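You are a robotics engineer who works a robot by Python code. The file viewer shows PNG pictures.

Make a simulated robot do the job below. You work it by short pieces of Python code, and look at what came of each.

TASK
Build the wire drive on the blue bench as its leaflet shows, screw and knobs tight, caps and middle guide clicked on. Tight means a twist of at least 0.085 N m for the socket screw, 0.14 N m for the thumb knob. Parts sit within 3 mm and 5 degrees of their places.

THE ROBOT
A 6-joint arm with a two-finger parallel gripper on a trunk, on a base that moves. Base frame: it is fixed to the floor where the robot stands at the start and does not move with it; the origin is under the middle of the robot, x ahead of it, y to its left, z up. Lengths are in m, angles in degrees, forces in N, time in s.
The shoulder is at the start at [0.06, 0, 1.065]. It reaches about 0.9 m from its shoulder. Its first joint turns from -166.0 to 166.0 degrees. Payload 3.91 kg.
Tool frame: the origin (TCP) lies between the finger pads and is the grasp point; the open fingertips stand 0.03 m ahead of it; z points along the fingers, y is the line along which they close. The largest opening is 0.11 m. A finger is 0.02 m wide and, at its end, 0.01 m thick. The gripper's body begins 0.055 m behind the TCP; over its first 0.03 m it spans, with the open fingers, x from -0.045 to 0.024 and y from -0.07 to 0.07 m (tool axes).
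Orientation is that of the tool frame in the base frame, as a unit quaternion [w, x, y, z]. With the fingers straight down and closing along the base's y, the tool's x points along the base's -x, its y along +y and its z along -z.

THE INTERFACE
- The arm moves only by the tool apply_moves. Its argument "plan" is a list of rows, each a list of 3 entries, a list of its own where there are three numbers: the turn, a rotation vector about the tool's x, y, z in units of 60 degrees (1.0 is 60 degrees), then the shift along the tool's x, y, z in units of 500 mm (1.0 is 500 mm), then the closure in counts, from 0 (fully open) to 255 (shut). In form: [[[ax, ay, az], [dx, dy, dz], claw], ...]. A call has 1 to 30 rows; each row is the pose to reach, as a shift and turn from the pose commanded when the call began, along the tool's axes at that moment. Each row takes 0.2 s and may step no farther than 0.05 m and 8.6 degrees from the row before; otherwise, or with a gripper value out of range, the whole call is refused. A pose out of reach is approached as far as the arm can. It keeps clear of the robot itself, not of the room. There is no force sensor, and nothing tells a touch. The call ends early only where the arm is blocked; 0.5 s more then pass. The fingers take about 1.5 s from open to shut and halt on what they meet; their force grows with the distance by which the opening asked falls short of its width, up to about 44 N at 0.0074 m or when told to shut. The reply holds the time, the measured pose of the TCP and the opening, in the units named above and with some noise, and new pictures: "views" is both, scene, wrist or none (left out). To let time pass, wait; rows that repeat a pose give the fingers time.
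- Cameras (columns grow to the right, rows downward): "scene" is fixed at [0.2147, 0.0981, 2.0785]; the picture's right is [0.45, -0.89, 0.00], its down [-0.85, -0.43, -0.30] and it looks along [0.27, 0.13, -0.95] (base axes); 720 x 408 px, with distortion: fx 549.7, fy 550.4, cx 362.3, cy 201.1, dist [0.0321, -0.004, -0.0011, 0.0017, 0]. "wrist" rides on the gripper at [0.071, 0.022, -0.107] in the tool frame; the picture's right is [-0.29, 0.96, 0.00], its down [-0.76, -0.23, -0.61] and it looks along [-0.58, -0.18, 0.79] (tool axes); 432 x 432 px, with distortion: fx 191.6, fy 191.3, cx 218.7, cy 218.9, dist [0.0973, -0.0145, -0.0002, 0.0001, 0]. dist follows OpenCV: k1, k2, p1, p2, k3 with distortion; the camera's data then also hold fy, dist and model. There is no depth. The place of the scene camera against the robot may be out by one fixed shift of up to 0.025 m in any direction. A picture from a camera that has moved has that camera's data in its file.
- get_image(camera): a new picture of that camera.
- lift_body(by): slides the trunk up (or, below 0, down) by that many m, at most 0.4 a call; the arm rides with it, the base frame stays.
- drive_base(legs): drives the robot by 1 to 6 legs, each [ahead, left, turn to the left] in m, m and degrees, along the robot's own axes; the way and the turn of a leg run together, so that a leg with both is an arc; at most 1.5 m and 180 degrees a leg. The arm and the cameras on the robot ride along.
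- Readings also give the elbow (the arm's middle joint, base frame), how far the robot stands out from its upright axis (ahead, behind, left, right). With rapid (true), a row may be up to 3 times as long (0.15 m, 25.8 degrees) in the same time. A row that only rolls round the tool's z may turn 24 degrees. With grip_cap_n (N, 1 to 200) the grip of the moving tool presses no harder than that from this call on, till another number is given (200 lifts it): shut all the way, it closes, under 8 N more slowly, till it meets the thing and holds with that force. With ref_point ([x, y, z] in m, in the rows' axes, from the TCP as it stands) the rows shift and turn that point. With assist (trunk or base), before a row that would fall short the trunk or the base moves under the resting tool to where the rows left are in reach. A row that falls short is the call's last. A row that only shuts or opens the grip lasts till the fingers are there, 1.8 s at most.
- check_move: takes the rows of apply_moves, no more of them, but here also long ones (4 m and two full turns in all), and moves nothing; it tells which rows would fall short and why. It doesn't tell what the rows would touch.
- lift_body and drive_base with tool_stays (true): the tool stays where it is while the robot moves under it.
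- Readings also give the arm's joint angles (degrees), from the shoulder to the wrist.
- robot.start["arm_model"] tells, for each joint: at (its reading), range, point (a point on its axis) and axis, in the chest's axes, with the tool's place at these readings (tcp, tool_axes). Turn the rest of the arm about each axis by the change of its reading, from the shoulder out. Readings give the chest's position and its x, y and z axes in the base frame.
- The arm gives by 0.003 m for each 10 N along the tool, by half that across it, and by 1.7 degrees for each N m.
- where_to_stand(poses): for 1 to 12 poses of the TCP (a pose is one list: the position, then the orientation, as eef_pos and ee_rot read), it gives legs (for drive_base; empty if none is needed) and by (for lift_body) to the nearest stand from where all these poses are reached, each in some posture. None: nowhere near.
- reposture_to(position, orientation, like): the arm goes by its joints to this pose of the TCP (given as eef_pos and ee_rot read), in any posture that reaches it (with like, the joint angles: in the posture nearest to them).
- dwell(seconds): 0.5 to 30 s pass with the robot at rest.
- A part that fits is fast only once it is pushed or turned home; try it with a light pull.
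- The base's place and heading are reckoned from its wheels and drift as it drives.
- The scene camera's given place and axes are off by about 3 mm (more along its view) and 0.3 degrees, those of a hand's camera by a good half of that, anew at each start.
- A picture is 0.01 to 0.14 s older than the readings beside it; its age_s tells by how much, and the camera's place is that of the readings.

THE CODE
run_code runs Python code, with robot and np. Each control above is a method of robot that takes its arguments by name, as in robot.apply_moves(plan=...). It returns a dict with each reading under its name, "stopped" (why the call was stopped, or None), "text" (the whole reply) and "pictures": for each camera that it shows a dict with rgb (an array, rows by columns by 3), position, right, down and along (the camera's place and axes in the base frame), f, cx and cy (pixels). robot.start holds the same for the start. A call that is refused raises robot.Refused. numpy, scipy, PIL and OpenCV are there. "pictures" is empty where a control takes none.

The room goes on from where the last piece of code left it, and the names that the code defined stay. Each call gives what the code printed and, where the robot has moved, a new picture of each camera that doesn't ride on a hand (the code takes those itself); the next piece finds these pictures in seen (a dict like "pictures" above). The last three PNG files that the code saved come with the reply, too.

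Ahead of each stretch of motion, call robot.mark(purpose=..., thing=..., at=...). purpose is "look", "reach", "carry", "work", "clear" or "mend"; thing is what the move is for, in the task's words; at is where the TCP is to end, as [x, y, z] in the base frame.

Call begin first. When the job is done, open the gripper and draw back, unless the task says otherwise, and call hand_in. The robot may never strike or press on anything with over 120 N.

Request:
begin()

```text
The code runs in /workdir/runs/start0.
time: 0.0
eef_pos: [0.3276, -0.1311, 1.1981]
ee_rot: [0.0, -0.001, 1.0, 0.0]
finger_gap: 0.1102
joint angles: [26.2, -1.3, 0.0, 90.3, 0.0, 90.9, -26.2]
elbow: [0.0266, 0.0165, 1.4302]
trunk travel left (down, up): [-0.505, 0.085]
robot x, y, heading: [0.0006, -0.002, 0.2]
stands out: [0.379, 0.296, 0.296, 0.296]
chest position: [0.0002, -0.0003, 1.0642]
chest axes: [[1.0, 0.0, -0.0001], [0.0, 1.0, -0.0003], [0.0001, 0.0003, 1.0]]
at 0 s; pictures: scene
```

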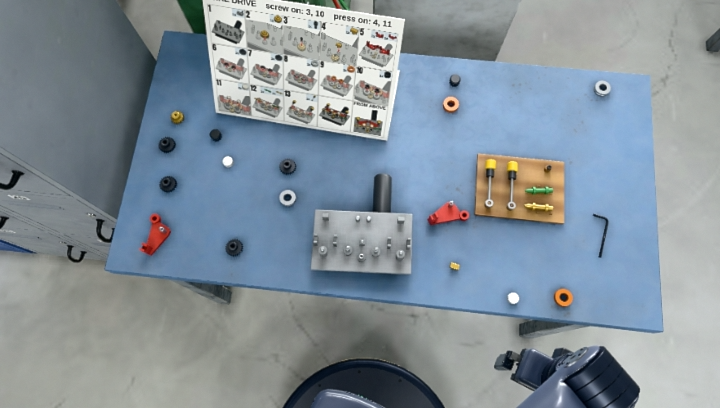

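```python
import json, cv2
from PIL import Image
s=robot.start
for k,v in s.items():
    if k!='pictures': print(k, v)
for k,v in s['pictures'].items():
    print(k,{a:b for a,b in v.items() if a!='rgb'})
im=s['pictures']['scene']['rgb']
Image.fromarray(im).resize((2160,1224),Image.BICUBIC).save('scene0.png')
Image.fromarray(im[0:150,195:415]).resize((1760,1200),Image.LANCZOS).save('leaf0.png')
r=robot.get_image(camera='wrist')
print({a:b for a,b in r['pictures']['wrist'].items() if a!='rgb'})
Image.fromarray(r['pictures']['wrist']['rgb']).resize((864,864),Image.BICUBIC).save('w0.png')
```

```text
stopped None
text time: 0.0
eef_pos: [0.3276, -0.1311, 1.1981]
ee_rot: [0.0, -0.001, 1.0, 0.0]
finger_gap: 0.1102
joint angles: [26.2, -1.3, 0.0, 90.3, 0.0, 90.9, -26.2]
elbow: [0.0266, 0.0165, 1.4302]
trunk travel left (down, up): [-0.505, 0.085]
robot x, y, heading: [0.0006, -0.002, 0.2]
stands out: [0.379, 0.296, 0.296, 0.296]
chest position: [0.0002, -0.0003, 1.0642]
chest axes: [[1.0, 0.0, -0.0001], [0.0, 1.0, -0.0003], [0.0001, 0.0003, 1.0]]
time 0.0
eef_pos [0.3276, -0.1311, 1.1981]
ee_rot [0.0, -0.001, 1.0, 0.0]
finger_gap 0.1102
joint angles [26.2, -1.3, 0.0, 90.3, 0.0, 90.9, -26.2]
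elbow [0.0266, 0.0165, 1.4302]
trunk travel left (down, up) [-0.505, 0.085]
robot x, y, heading [0.0006, -0.002, 0.2]
stands out [0.379, 0.296, 0.296, 0.296]
chest position [0.0002, -0.0003, 1.0642]
chest axes [[1.0, 0.0, -0.0001], [0.0, 1.0, -0.0003], [0.0001, 0.0003, 1.0]]
arm_model {'at': [26.15, -1.28, 0.0, 90.35, 0.0, 90.93, -26.16], 'range': [[-164.0, 164.0], [-84.0, 118.0], [0.0, 0.0], [2.0, 152.0], [-164.0, 164.0], [-115.0, 115.0], [-172.0, 172.0]], 'point': [[0.0599, -0.0003, -0.1655], [0.0599, -0.0003, 0.0002], [0.0577, 0.0007, 0.1093], [0.0257, 0.0164, 0.3634], [0.1226, -0.0312, 0.3352], [0.3277, -0.1319, 0.3389], [0.3277, -0.1319, 0.2689]], 'axis': [[0.0001, 0.0003, -1.0], [0.4408, 0.8976, 0.0003], [0.0, 0.0, 0.0], [0.4408, 0.8976, 0.0003], [0.8975, -0.4407, 0.0162], [0.4408, 0.8976, 0.0002], [0.0001, 0.0002, -1.0]], 'slides': [False, False, False, False, False, False, False], 'tcp': [0.3277, -0.1318, 0.1339], 'tool_axes': [[-1.0, -0.0001, -0.0001], [-0.0001, 1.0, 0.0002], [0.0001, 0.0002, -1.0]]}
scene {'position': array([0.2147, 0.0981, 2.0785]), 'right': array([ 0.4498, -0.8931,  0.    ]), 'down': array([-0.8529, -0.4295, -0.2968]), 'along': array([ 0.2651,  0.1335, -0.955 ]), 'f': 549.7, 'cx': 362.3, 'cy': 201.1, 'fy': 550.4, 'dist': array([ 0.0321, -0.004 , -0.0011,  0.0017,  0.    ]), 'model': 'radial', 'age_s': 0.047}
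wrist {'position': array([ 0.257 , -0.1101,  1.3056]), 'right': array([2.901e-01, 9.570e-01, 9.000e-04]), 'down': array([ 0.7597, -0.2309,  0.6079]), 'along': array([ 0.582 , -0.1756, -0.794 ]), 'f': 191.6, 'cx': 218.7, 'cy': 218.9, 'fy': 191.3, 'dist': array([ 0.0973, -0.0145, -0.0002,  0.0001,  0.    ]), 'model': 'radial', 'age_s': 0.034}
{'position': array([ 0.257 , -0.1101,  1.3056]), 'right': array([2.901e-01, 9.570e-01, 9.000e-04]), 'down': array([ 0.7597, -0.2309,  0.6079]), 'along': array([ 0.582 , -0.1756, -0.794 ]), 'f': 191.6, 'cx': 218.7, 'cy': 218.9, 'fy': 191.3, 'dist': array([ 0.0973, -0.0145, -0.0002,  0.0001,  0.    ]), 'model': 'radial', 'age_s': 0.034}
at 0 s; pictures: leaf0.png, w0.png
```

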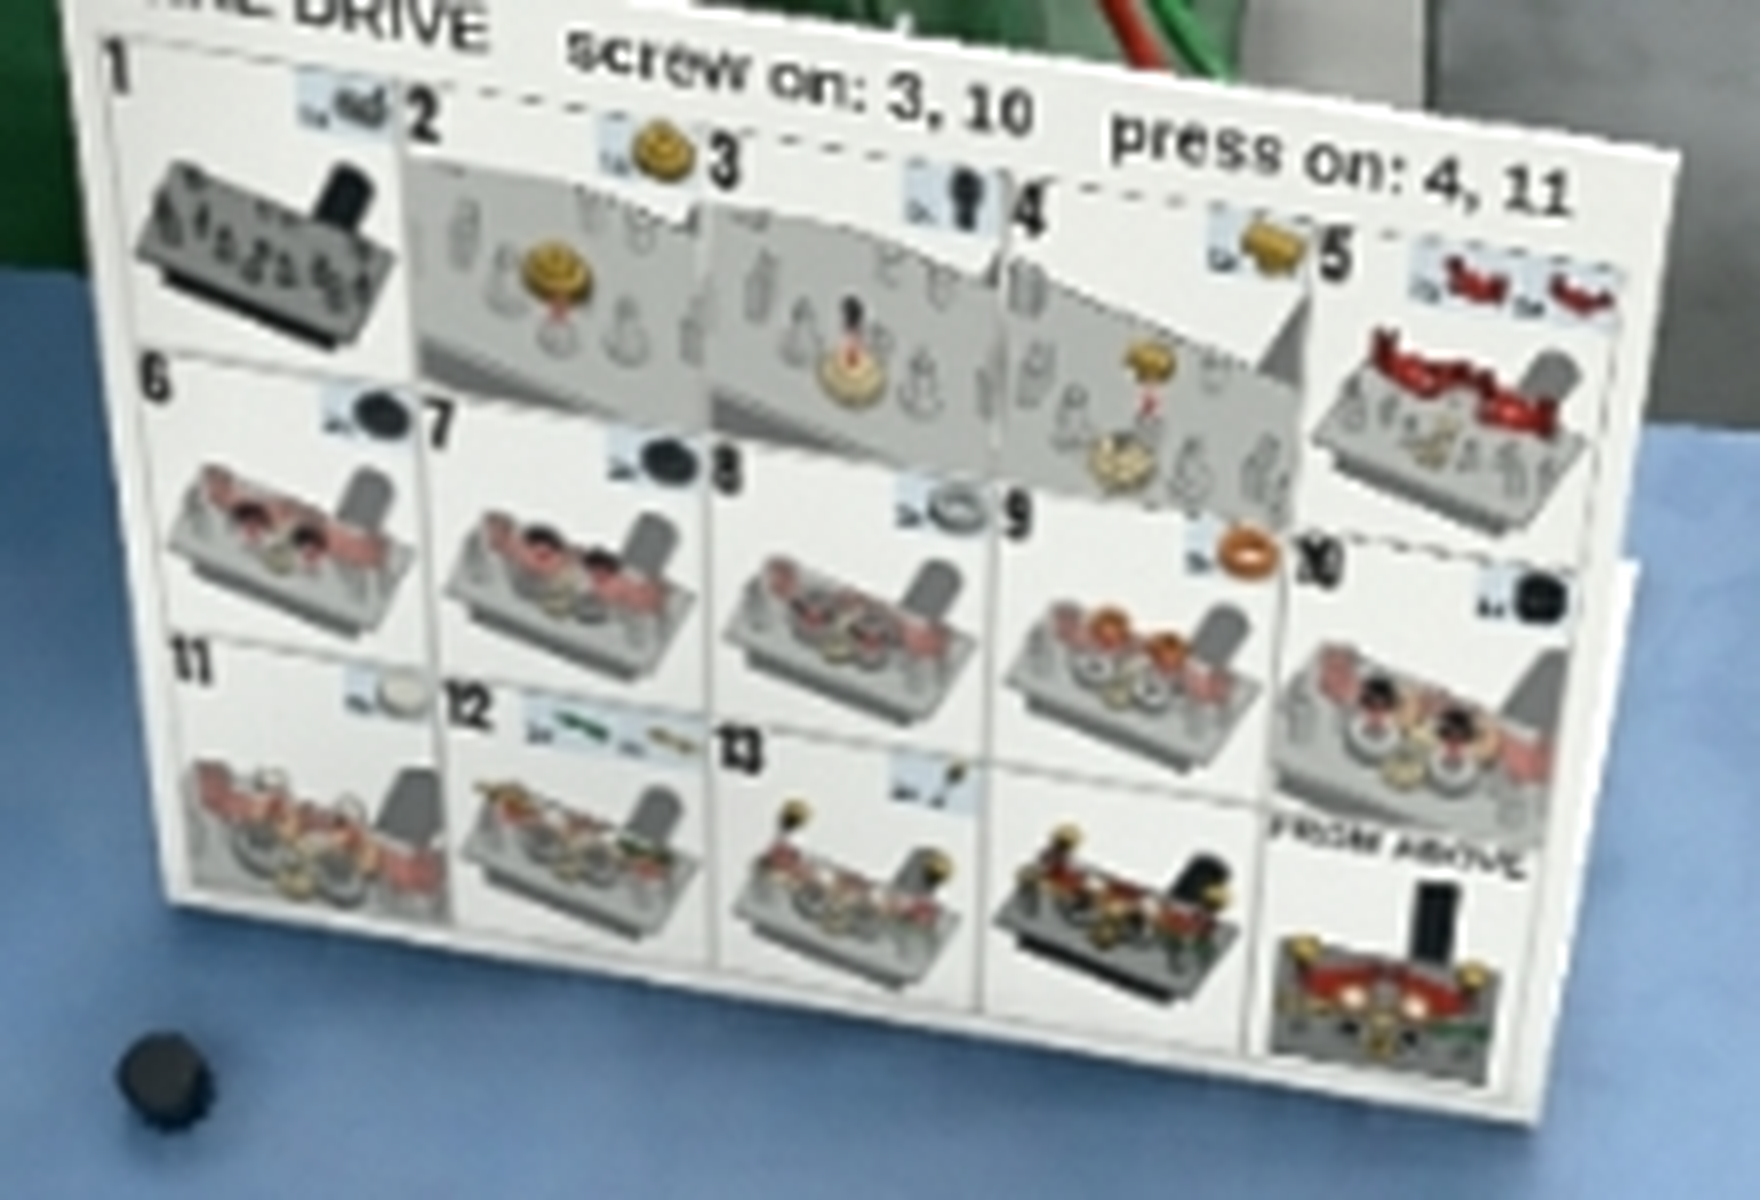

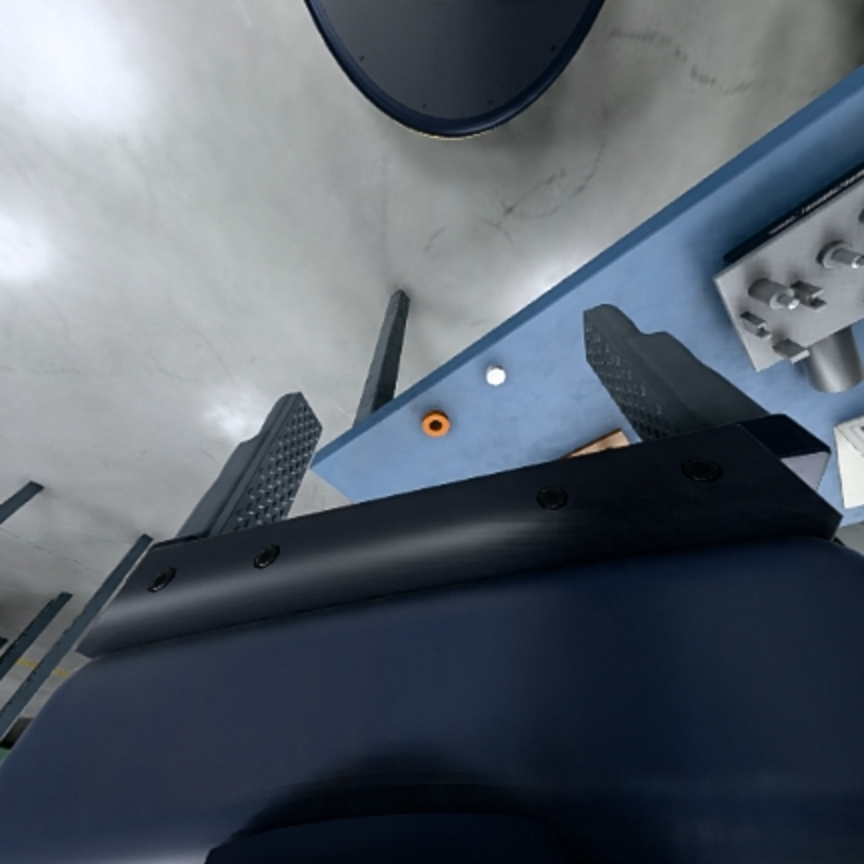

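```python
def grab(cam,n=8):
    ims=[];p=None
    for i in range(n):
        r=robot.get_image(camera=cam); p=r['pictures'][cam]; ims.append(p['rgb'].astype(np.float32))
    p=dict(p); p['rgb']=np.clip(np.mean(ims,0),0,255); p['r']={k:v for k,v in r.items() if k!='pictures'}
    return p
def crop(p,box,sc,name,gamma=1.0):
    x0,y0,x1,y1=box
    im=p['rgb'] if isinstance(p,dict) else p
    a=im[y0:y1,x0:x1].astype(np.float32)
    a=cv2.resize(a,None,fx=sc,fy=sc,interpolation=cv2.INTER_CUBIC)
    a=255*(np.clip(a,0,255)/255)**gamma
    Image.fromarray(a.astype(np.uint8)).save(name)
S0=grab('scene',24)
print(S0['r']['time'])
crop(S0,(100,90,340,290),7,'a.png',0.8)
crop(S0,(300,160,480,290),10,'b.png',0.8)
crop(S0,(420,60,670,330),6,'c.png',0.8)
```

```text
Traceback (most recent call last):
  File "code2", line 16, in <module>
    print(S0['r']['time'])
          ~~~~~~~^^^^^^^^
KeyError: 'time'
at 0 s; pictures: none, as the robot has not moved
```

```python
print(S0['r'])
crop(S0,(100,90,340,290),7,'a.png',0.8)
crop(S0,(300,160,480,290),10,'b.png',0.8)
crop(S0,(420,60,670,330),6,'c.png',0.8)
```

```text
{'stopped': None, 'text': 'taken', 'taken': ''}
at 0 s; pictures: a.png, b.png, c.png
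```

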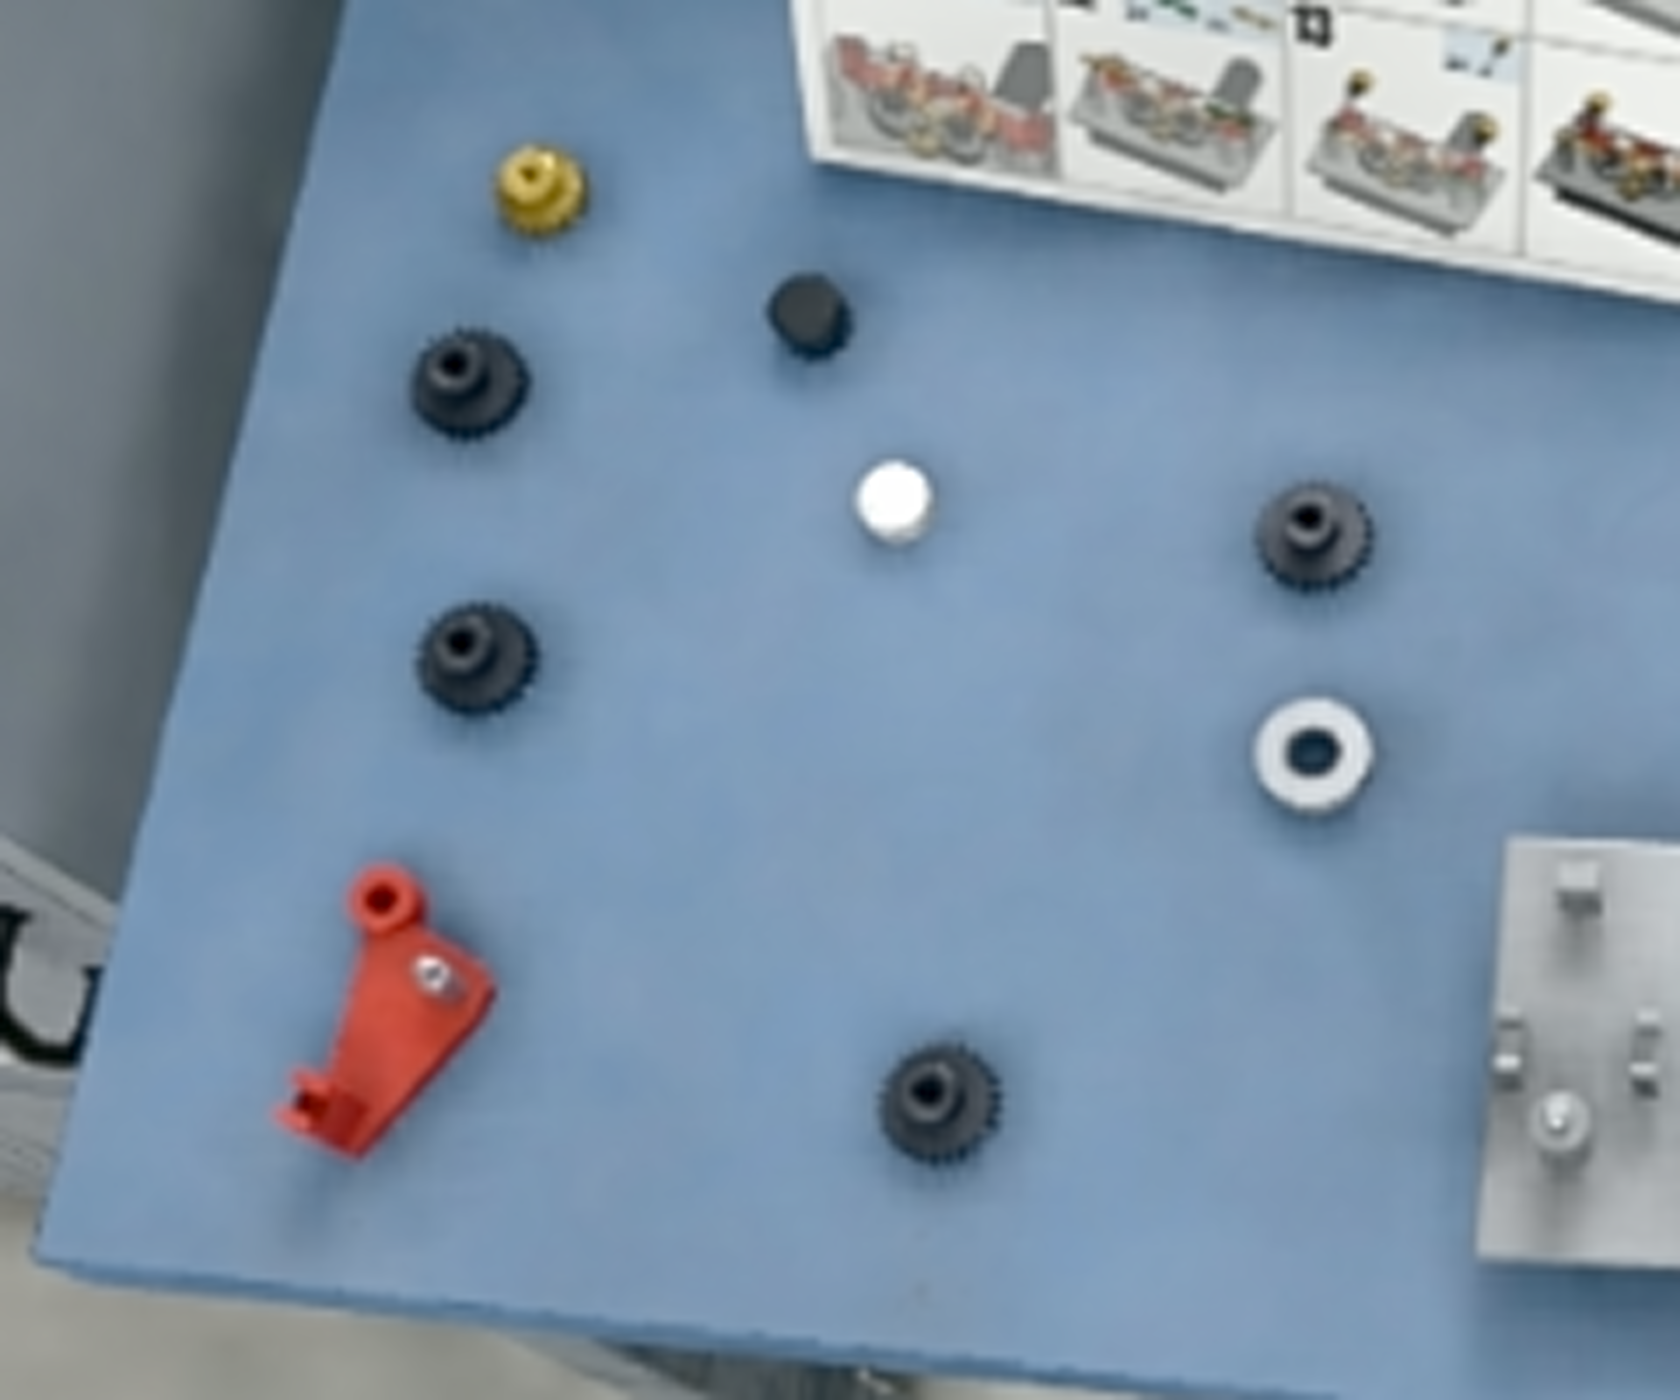

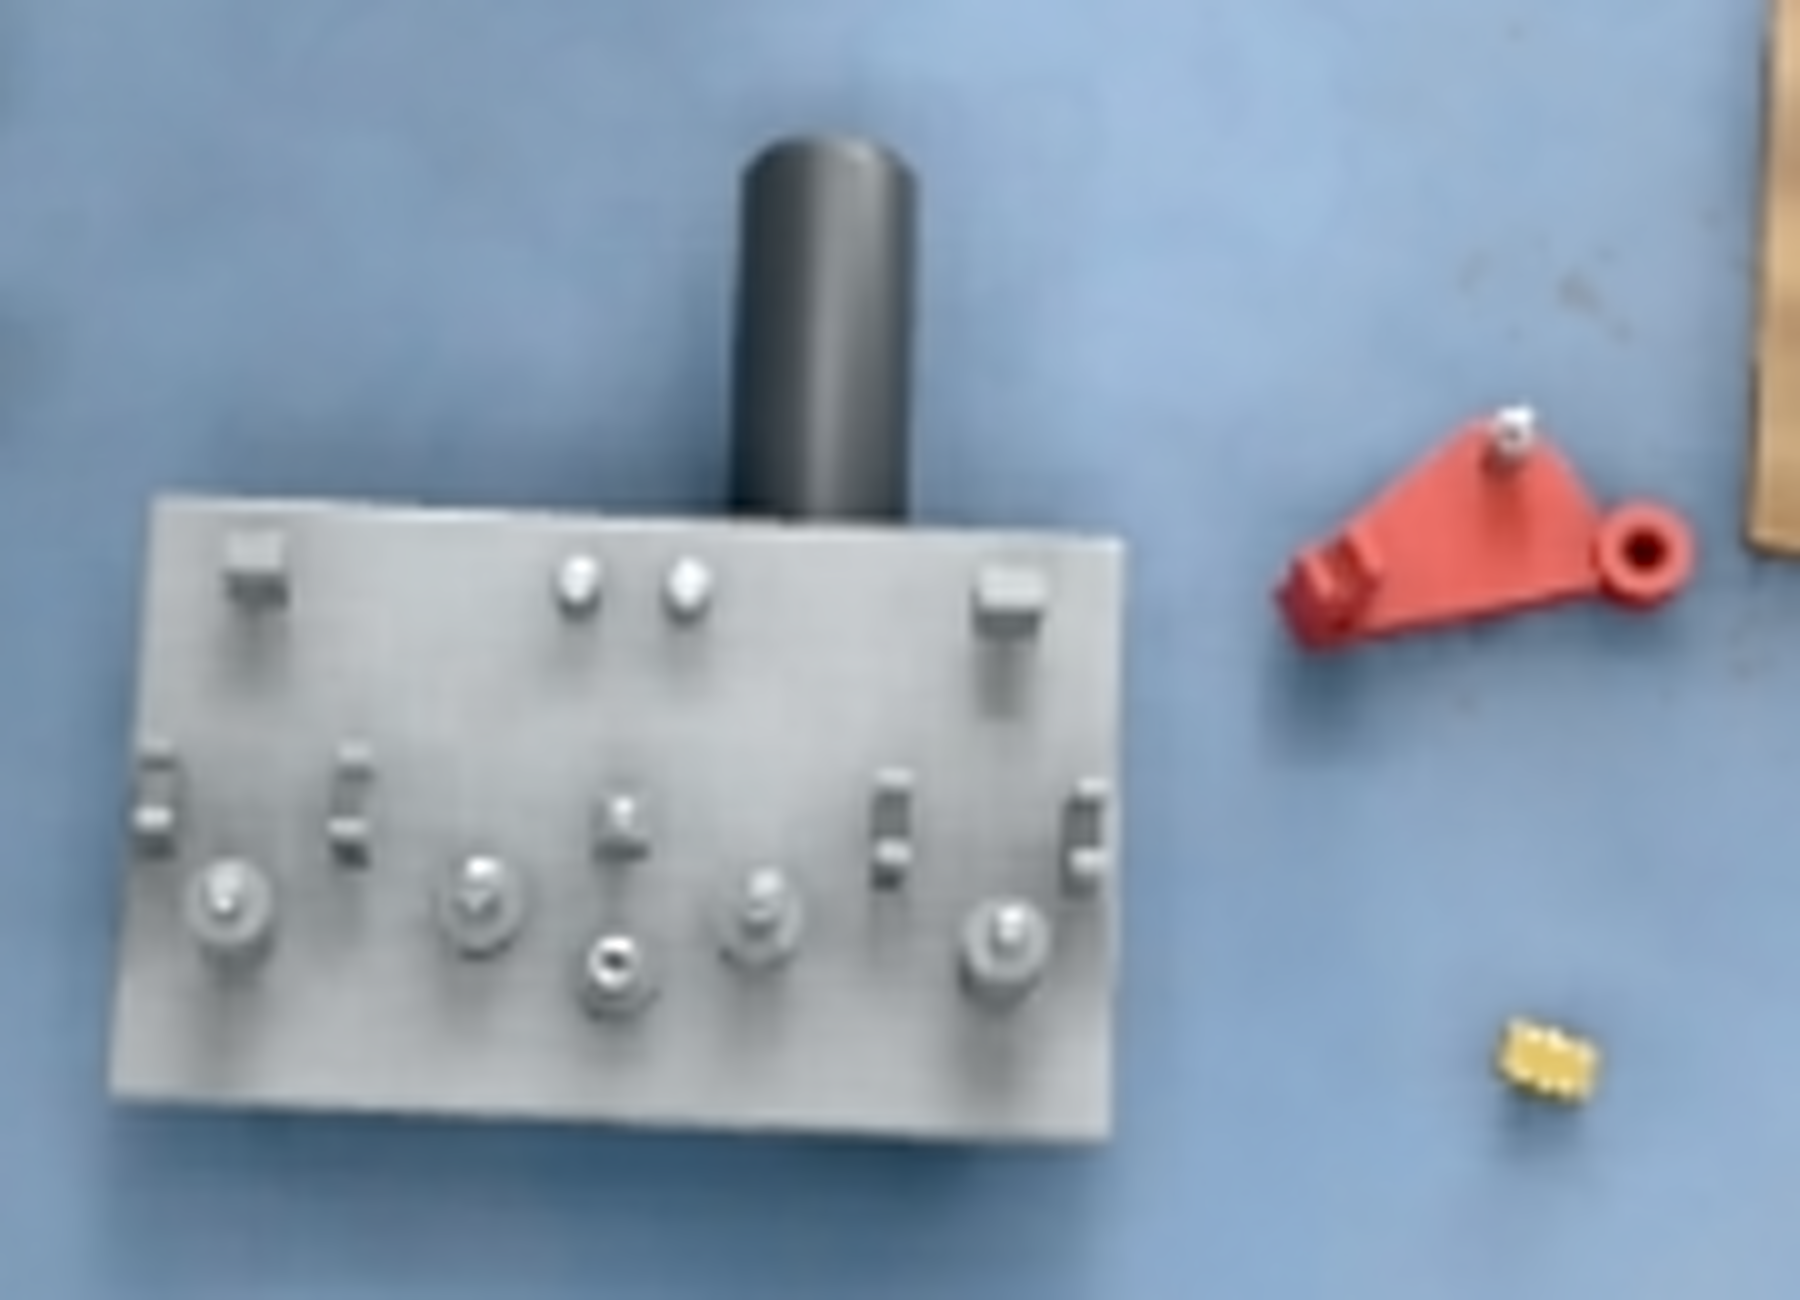

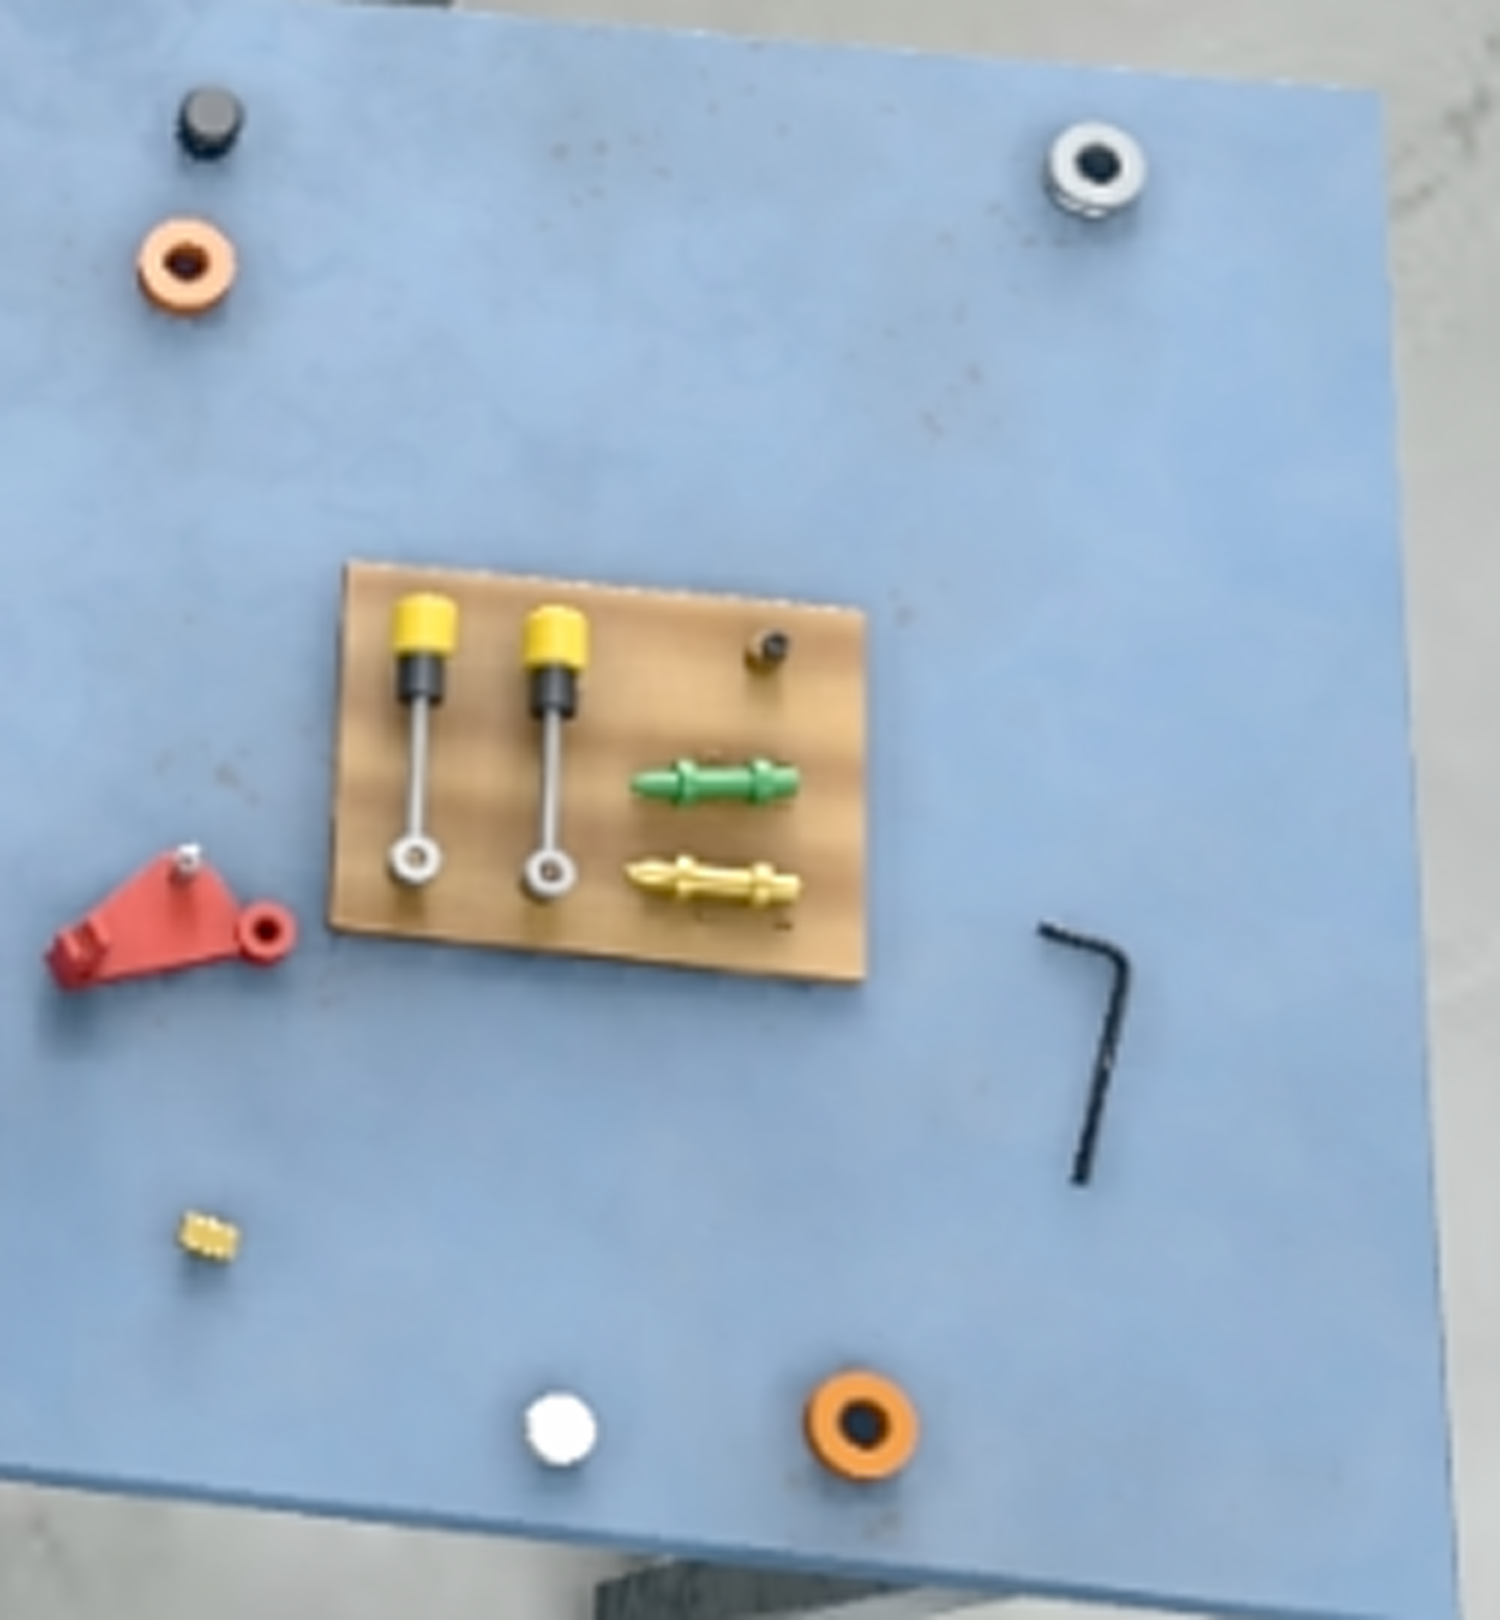

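```python
import time
# rectify leaflet
src=np.float32([[207.4,4.6],[402,22],[385.5,134.5],[218.5,110.5]])
H=cv2.getPerspectiveTransform(src,np.float32([[50,50],[2050,50],[2050,1350],[50,1350]]))
L=cv2.warpPerspective(S0['rgb'],H,(2100,1400),flags=cv2.INTER_CUBIC)
Image.fromarray(np.clip(L,0,255).astype(np.uint8)).save('a.png')
```

```text
at 0 s; pictures: none, as the robot has not moved
```

View /workdir/runs/start0/a.png

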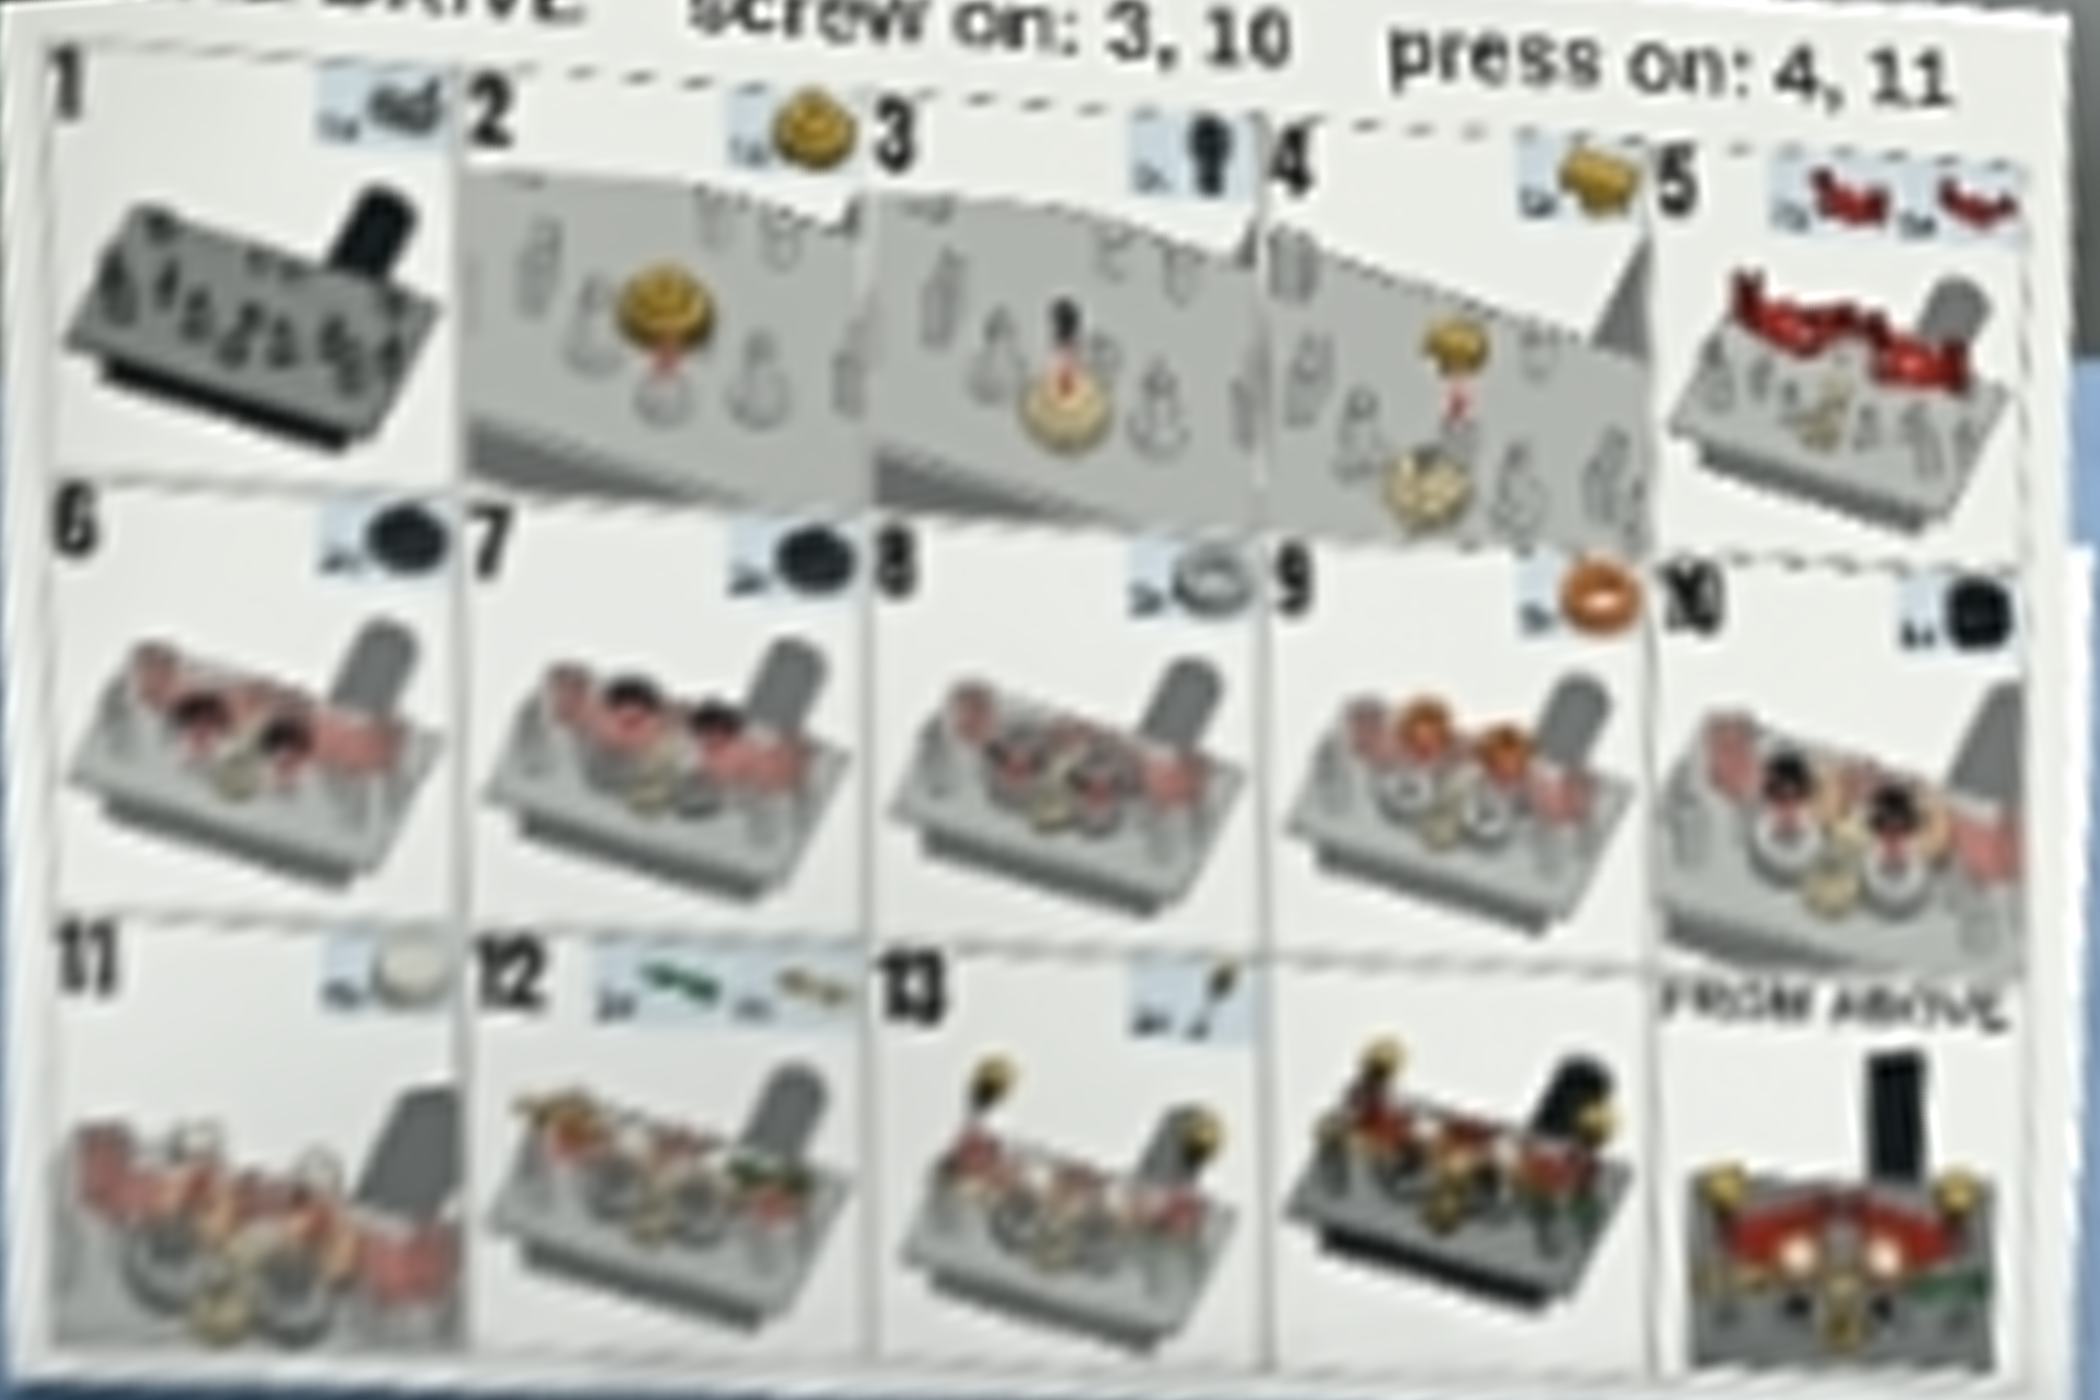

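```python
from scipy.spatial.transform import Rotation as Rot, Slerp
from scipy.optimize import least_squares, minimize
np.set_printoptions(precision=4,suppress=True,linewidth=150)
def KD(p):
    return np.array([[p['f'],0,p['cx']],[0,p['fy'],p['cy']],[0,0,1.]]),np.array(p['dist'],float)
def camR(p):
    R=np.array([p['right'],p['down'],p['along']],float).T
    u,_,vt=np.linalg.svd(R); return u@vt
def ray(p,uv):
    K,D=KD(p); uv=np.asarray(uv,float).reshape(-1,1,2)
    n=cv2.undistortPointsIter(uv,K,D,None,None,(3,50,1e-10)).reshape(-1,2)
    d=np.c_[n,np.ones(len(n))]@camR(p).T
    return d/np.linalg.norm(d,axis=1,keepdims=True)
def proj(p,X):
    X=np.asarray(X,float); sh=X.shape[:-1]; X=X.reshape(-1,3)
    c=(X-np.asarray(p['position']))@camR(p)
    x=c[:,0]/c[:,2];y=c[:,1]/c[:,2];r2=x*x+y*y
    k1,k2,p1,p2,k3=p['dist']
    f=1+k1*r2+k2*r2*r2+k3*r2**3
    xd=x*f+2*p1*x*y+p2*(r2+2*x*x); yd=y*f+p1*(r2+2*y*y)+2*p2*x*y
    return np.c_[xd*p['f']+p['cx'],yd*p['fy']+p['cy']].reshape(sh+(2,))
def onz(p,uv,z):
    d=ray(p,uv); o=np.asarray(p['position']); t=(z-o[2])/d[:,2]
    X=o+d*t[:,None]
    return X[0] if np.ndim(uv)==1 else X
def tri(obs):
    A=np.zeros((3,3));b=np.zeros(3)
    for p,uv in obs:
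        d=ray(p,uv)[0];M=np.eye(3)-np.outer(d,d);A+=M;b+=M@p['position']
    X=np.linalg.solve(A,b)
    return X,[proj(p,X)-np.array(uv) for p,uv in obs]
W0=grab('wrist',16)
def cc(box,sc,x,y): return np.array([box[0]+(x+.5)/sc-.5,box[1]+(y+.5)/sc-.5])
print(tri([(S0,cc((420,60),6,561,1428)),(W0,(247.7,187))]))
print(tri([(S0,cc((420,60),6,862,1424)),(W0,(217.5,212))]))
print(tri([(S0,cc((300,160),10,1110,1140)),(W0,(357,138))]))
print(tri([(S0,cc((300,160),10,1125,541)),(W0,(378,186))]))
print(tri([(S0,(662.5,330.5)),(W0,(156,234))]))
crop(W0,(340,70,432,210),10,'a.png',0.8)
```

```text
(array([ 0.4913, -0.1133,  0.8948]), [array([-3.6849,  0.3638]), array([-2.1729,  2.4414])])
(array([ 0.5467, -0.2086,  0.8818]), [array([-4.1119, -1.1278]), array([-2.7051,  1.5008])])
(array([0.4346, 0.098 , 0.9258]), [array([-1.238 ,  0.9953]), array([-0.987 ,  2.0232])])
(array([0.5554, 0.1519, 0.9228]), [array([-1.5908,  0.88  ]), array([-1.3176,  1.7407])])
(array([ 0.5912, -0.4312,  0.8454]), [array([-4.0218, -3.9827]), array([-3.588 ,  0.0356])])
at 0 s; pictures: a.png
```

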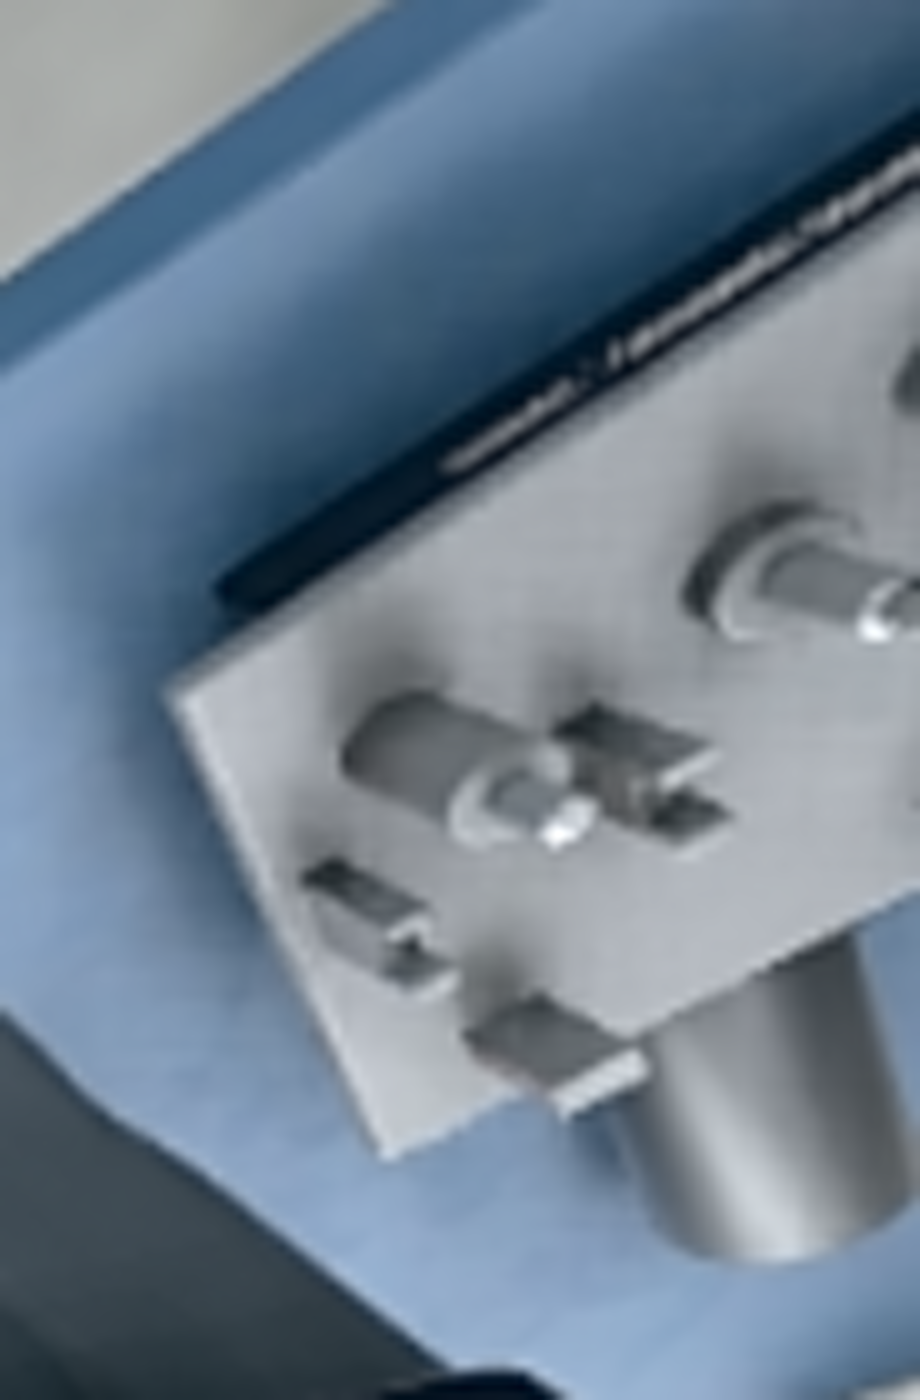

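```python
cor=[(cc((420,60),6,561,1428),(247.7,187),0.013),(cc((420,60),6,862,1424),(217.5,212),0.012),((662.5,330.5),(156,234),0.0),
 (cc((300,160),10,1110,1140),cc((340,70),10,175,700),'p'),(cc((300,160),10,1125,541),cc((340,70),10,390,1160),'p')]
def res(x):
    S=dict(S0);S['position']=S0['position']+x[:3];r=[]
    for a,b,h in cor:
        z=x[4] if h=='p' else x[3]+h
        r+=list((onz(S,a,z)-onz(W0,b,z))[:2]*1000)
    return np.r_[r,x[:3]*1000/15]
o=least_squares(res,[0,0,0,.87,.92]);print(o.x,o.fun)
SS=dict(S0);SS['position']=S0['position']+o.x[:3];ZT=o.x[3];ZP=o.x[4]
A=(100,90);B=(300,160);C=(420,60)
items={'pinion':(cc(A,7,541,190),.008),'gA':(cc(A,7,470,383),.008),'gB':(cc(A,7,477,658),.008),'gC':(cc(A,7,941,1104),.008),'gD':(cc(A,7,1315,537),.008),
'knob1':(cc(A,7,808,310),.02),'cap1':(cc(A,7,893,498),.013),'steel1':(cc(A,7,1313,753),.012),'armA_piv':(cc(A,7,381,898),.015),'armA_pin':(cc(A,7,433,972),.03),'armA_fork':(cc(A,7,305,1103),.03),
'armB_piv':(cc(B,10,1645,550),.015),'armB_pin':(cc(B,10,1513,430),.03),'armB_fork':(cc(B,10,1325,580),.03),'mid':(cc(B,10,1548,1060),.015),
'knob2':(cc(C,6,211,115),.02),'or1':(cc(C,6,187,263),.012),'steel2':(cc(C,6,1098,163),.012),'screw':(cc(C,6,772,645),.03),'green':(cc(C,6,718,783),.025),'brass':(cc(C,6,715,880),.025),
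't1eye':(cc(C,6,415,858),.02),'t1knob':(cc(C,6,427,625),.02),'t2eye':(cc(C,6,549,873),.02),'t2knob':(cc(C,6,556,637),.02),'cap2':(cc(C,6,561,1428),.013),'or2':(cc(C,6,862,1424),.012),
'keyshort':(cc(C,6,1040,928),.003),'keybend':(cc(C,6,1127,957),.003),'keylong':(cc(C,6,1078,1183),.003)}
for k,(uv,h) in items.items():
    X=onz(SS,uv,ZT+h);print(k,X,round(np.hypot(X[0]-.06,X[1]),3))
for k,uv in dict(c1=(110,1093),c2=(1110,1140),c3=(1125,541),c4=(155,495),shaft=(615,975)).items(): print(k,onz(SS,cc(B,10,*uv),ZP))
for uv in [(107,269.5),(662.5,330.5),(650,75),(165,31),(216,113),(387,140)]: print(uv,onz(SS,uv,ZT))
```

```text
[ 0.0047  0.0175 -0.0077  0.8515  0.9017] [ 2.3042  0.1567 -0.3931  1.4033 -2.3963 -1.469   0.0132  1.143   0.451  -1.3117  0.3145  1.1656 -0.5165]
pinion [0.5442 0.7807 0.8595] 0.919
gA [0.4724 0.7636 0.8595] 0.868
gB [0.39   0.7081 0.8595] 0.781
gC [0.3289 0.4936 0.8595] 0.562
gD [0.5529 0.4808 0.8595] 0.689
knob1 [0.544  0.67   0.8715] 0.827
cap1 [0.4999 0.6124 0.8645] 0.754
steel1 [0.4851 0.4434 0.8635] 0.614
armA_piv [0.3057 0.6877 0.8665] 0.73
armA_pin [0.2915 0.6525 0.8815] 0.692
armA_fork [0.2377 0.665  0.8815] 0.688
armB_piv [0.6291 0.063  0.8665] 0.573
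armB_pin [0.6365 0.1015 0.8815] 0.585
armB_fork [0.5854 0.1248 0.8815] 0.54
mid [0.5121 0.0353 0.8665] 0.453
knob2 [0.9332 0.2222 0.8715] 0.901
or1 [0.8724 0.2042 0.8635] 0.838
steel2 [ 1.0772 -0.1069  0.8635] 1.023
screw [ 0.8145 -0.0629  0.8815] 0.757
green [ 0.7555 -0.0657  0.8765] 0.699
brass [ 0.7191 -0.0788  0.8765] 0.664
t1eye [0.6785 0.0245 0.8715] 0.619
t1knob [0.7678 0.0572 0.8715] 0.71
t2eye [ 0.6957 -0.0229  0.8715] 0.636
t2knob [0.7855 0.0109 0.8715] 0.726
cap2 [ 0.5056 -0.1066  0.8645] 0.458
or2 [ 0.5561 -0.2026  0.8635] 0.536
keyshort [ 0.7655 -0.1988  0.8545] 0.733
keybend [ 0.7693 -0.2318  0.8545] 0.746
keylong [ 0.6784 -0.2446  0.8545] 0.665
c1 [0.3582 0.3098 0.9017]
c2 [0.4456 0.1141 0.9017]
c3 [0.5675 0.1678 0.9017]
c4 [0.4803 0.3643 0.9017]
shaft [0.4299 0.2246 0.9017]
(107, 269.5) [0.1597 0.722  0.8515]
(662.5, 330.5) [ 0.5874 -0.4178  0.8515]
(650, 75) [ 1.1673 -0.2014  0.8515]
(165, 31) [0.7363 0.9401 0.8515]
(216, 113) [0.5978 0.7057 0.8515]
(387, 140) [0.7217 0.3021 0.8515]
at 0 s; pictures: none, as the robot has not moved
```

```python
crop(S0,(150,270,680,408),4,'a.png',0.6)
crop(W0,(120,0,340,240),5,'b.png',0.7)
nn=np.array([0.936,0.351]);ll=np.array([-0.351,0.936])
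def nl(X): return np.array([X[:2]@nn,X[:2]@ll])
for name,uv,z in [('legR floor',(521,335),0),('legR floor2',(521,324),0),('legL floor',(229,302),0),('legL floor2',(231,288),0),('base front',(362,359),0.3),('base front',(362,359),0.2),('grey',(335,391),1.0),('grey',(335,391),0.9),('grey',(335,391),1.1)]:
    X=onz(SS,uv,z);print(name,X,nl(X))
for uv in [(200,146),(196,148),(204,149)]:
    X=onz(W0,uv,0);print(X,nl(X))
for z in [.1,.15,.2,.25,.3,.35]: print(z,onz(W0,(228,68),z))
def quat(R): q=Rot.from_matrix(R).as_quat(); return [q[3],q[0],q[1],q[2]]
def Rdown(yaw,pitch=0.):
    return Rot.from_euler('z',yaw,degrees=True).as_matrix()@Rot.from_euler('y',-pitch,degrees=True).as_matrix()@np.diag([-1.,1,-1])
def wts(names):
    ps=[]
    for k in names:
        if k=='plate': X=np.array([.43,.2246,.96])
        else: X=onz(SS,items[k][0],ZT+items[k][1]);X[2]=.885
        ps.append([*map(float,X),*map(float,quat(Rdown(22)))])
    return robot.where_to_stand(poses=ps)['text']
for n in [['pinion','plate'],['steel2'],['steel2','plate'],['knob2','plate'],['pinion','screw','plate'],['gA','screw','plate','keybend']]: print(n,wts(n))
```

```text
legR floor [ 0.5977 -0.3421  0.    ] [ 0.4394 -0.53  ]
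legR floor2 [ 0.6343 -0.3276  0.    ] [ 0.4787 -0.5292]
legL floor [0.2193 0.672  0.    ] [0.4412 0.552 ]
legL floor2 [0.2674 0.6921 0.    ] [0.4932 0.5539]
base front [0.2543 0.1345 0.3   ] [0.2852 0.0366]
base front [0.2563 0.1355 0.2   ] [0.2875 0.0369]
grey [0.1679 0.1461 1.    ] [0.2085 0.0778]
grey [0.1631 0.1489 0.9   ] [0.205  0.0821]
grey [0.1728 0.1432 1.1   ] [0.212  0.0734]
[ 0.6001 -0.3412  0.    ] [ 0.4419 -0.53  ]
[ 0.6045 -0.371   0.    ] [ 0.4356 -0.5594]
[ 0.6255 -0.3225  0.    ] [ 0.4723 -0.5214]
0.1 [ 0.2812 -0.0698  0.1   ]
0.15 [ 0.2802 -0.0714  0.15  ]
0.2 [ 0.2792 -0.0731  0.2   ]
0.25 [ 0.2782 -0.0748  0.25  ]
0.3 [ 0.2772 -0.0765  0.3   ]
0.35 [ 0.2762 -0.0781  0.35  ]
['pinion', 'plate'] legs: [[0.075, 0.375, 0.0], [0.0, 0.0, 15.0]]
by: -0.1
['steel2'] legs: [[0.9, -0.6, 0.0]]
by: 0.0
['steel2', 'plate'] legs: [[0.45, 0.0, 0.0], [0.0, 0.0, 30.0]]
by: -0.2
['knob2', 'plate'] legs: [[0.375, 0.075, 0.0], [0.0, 0.0, 15.0]]
by: -0.2
['pinion', 'screw', 'plate'] legs: [[0.3, 0.3, 0.0], [0.0, 0.0, 30.0]]
by: -0.2
['gA', 'screw', 'plate', 'keybend'] legs: [[0.3, 0.15, 0.0]]
by: -0.2
at 0 s; pictures: scene, b.png
```

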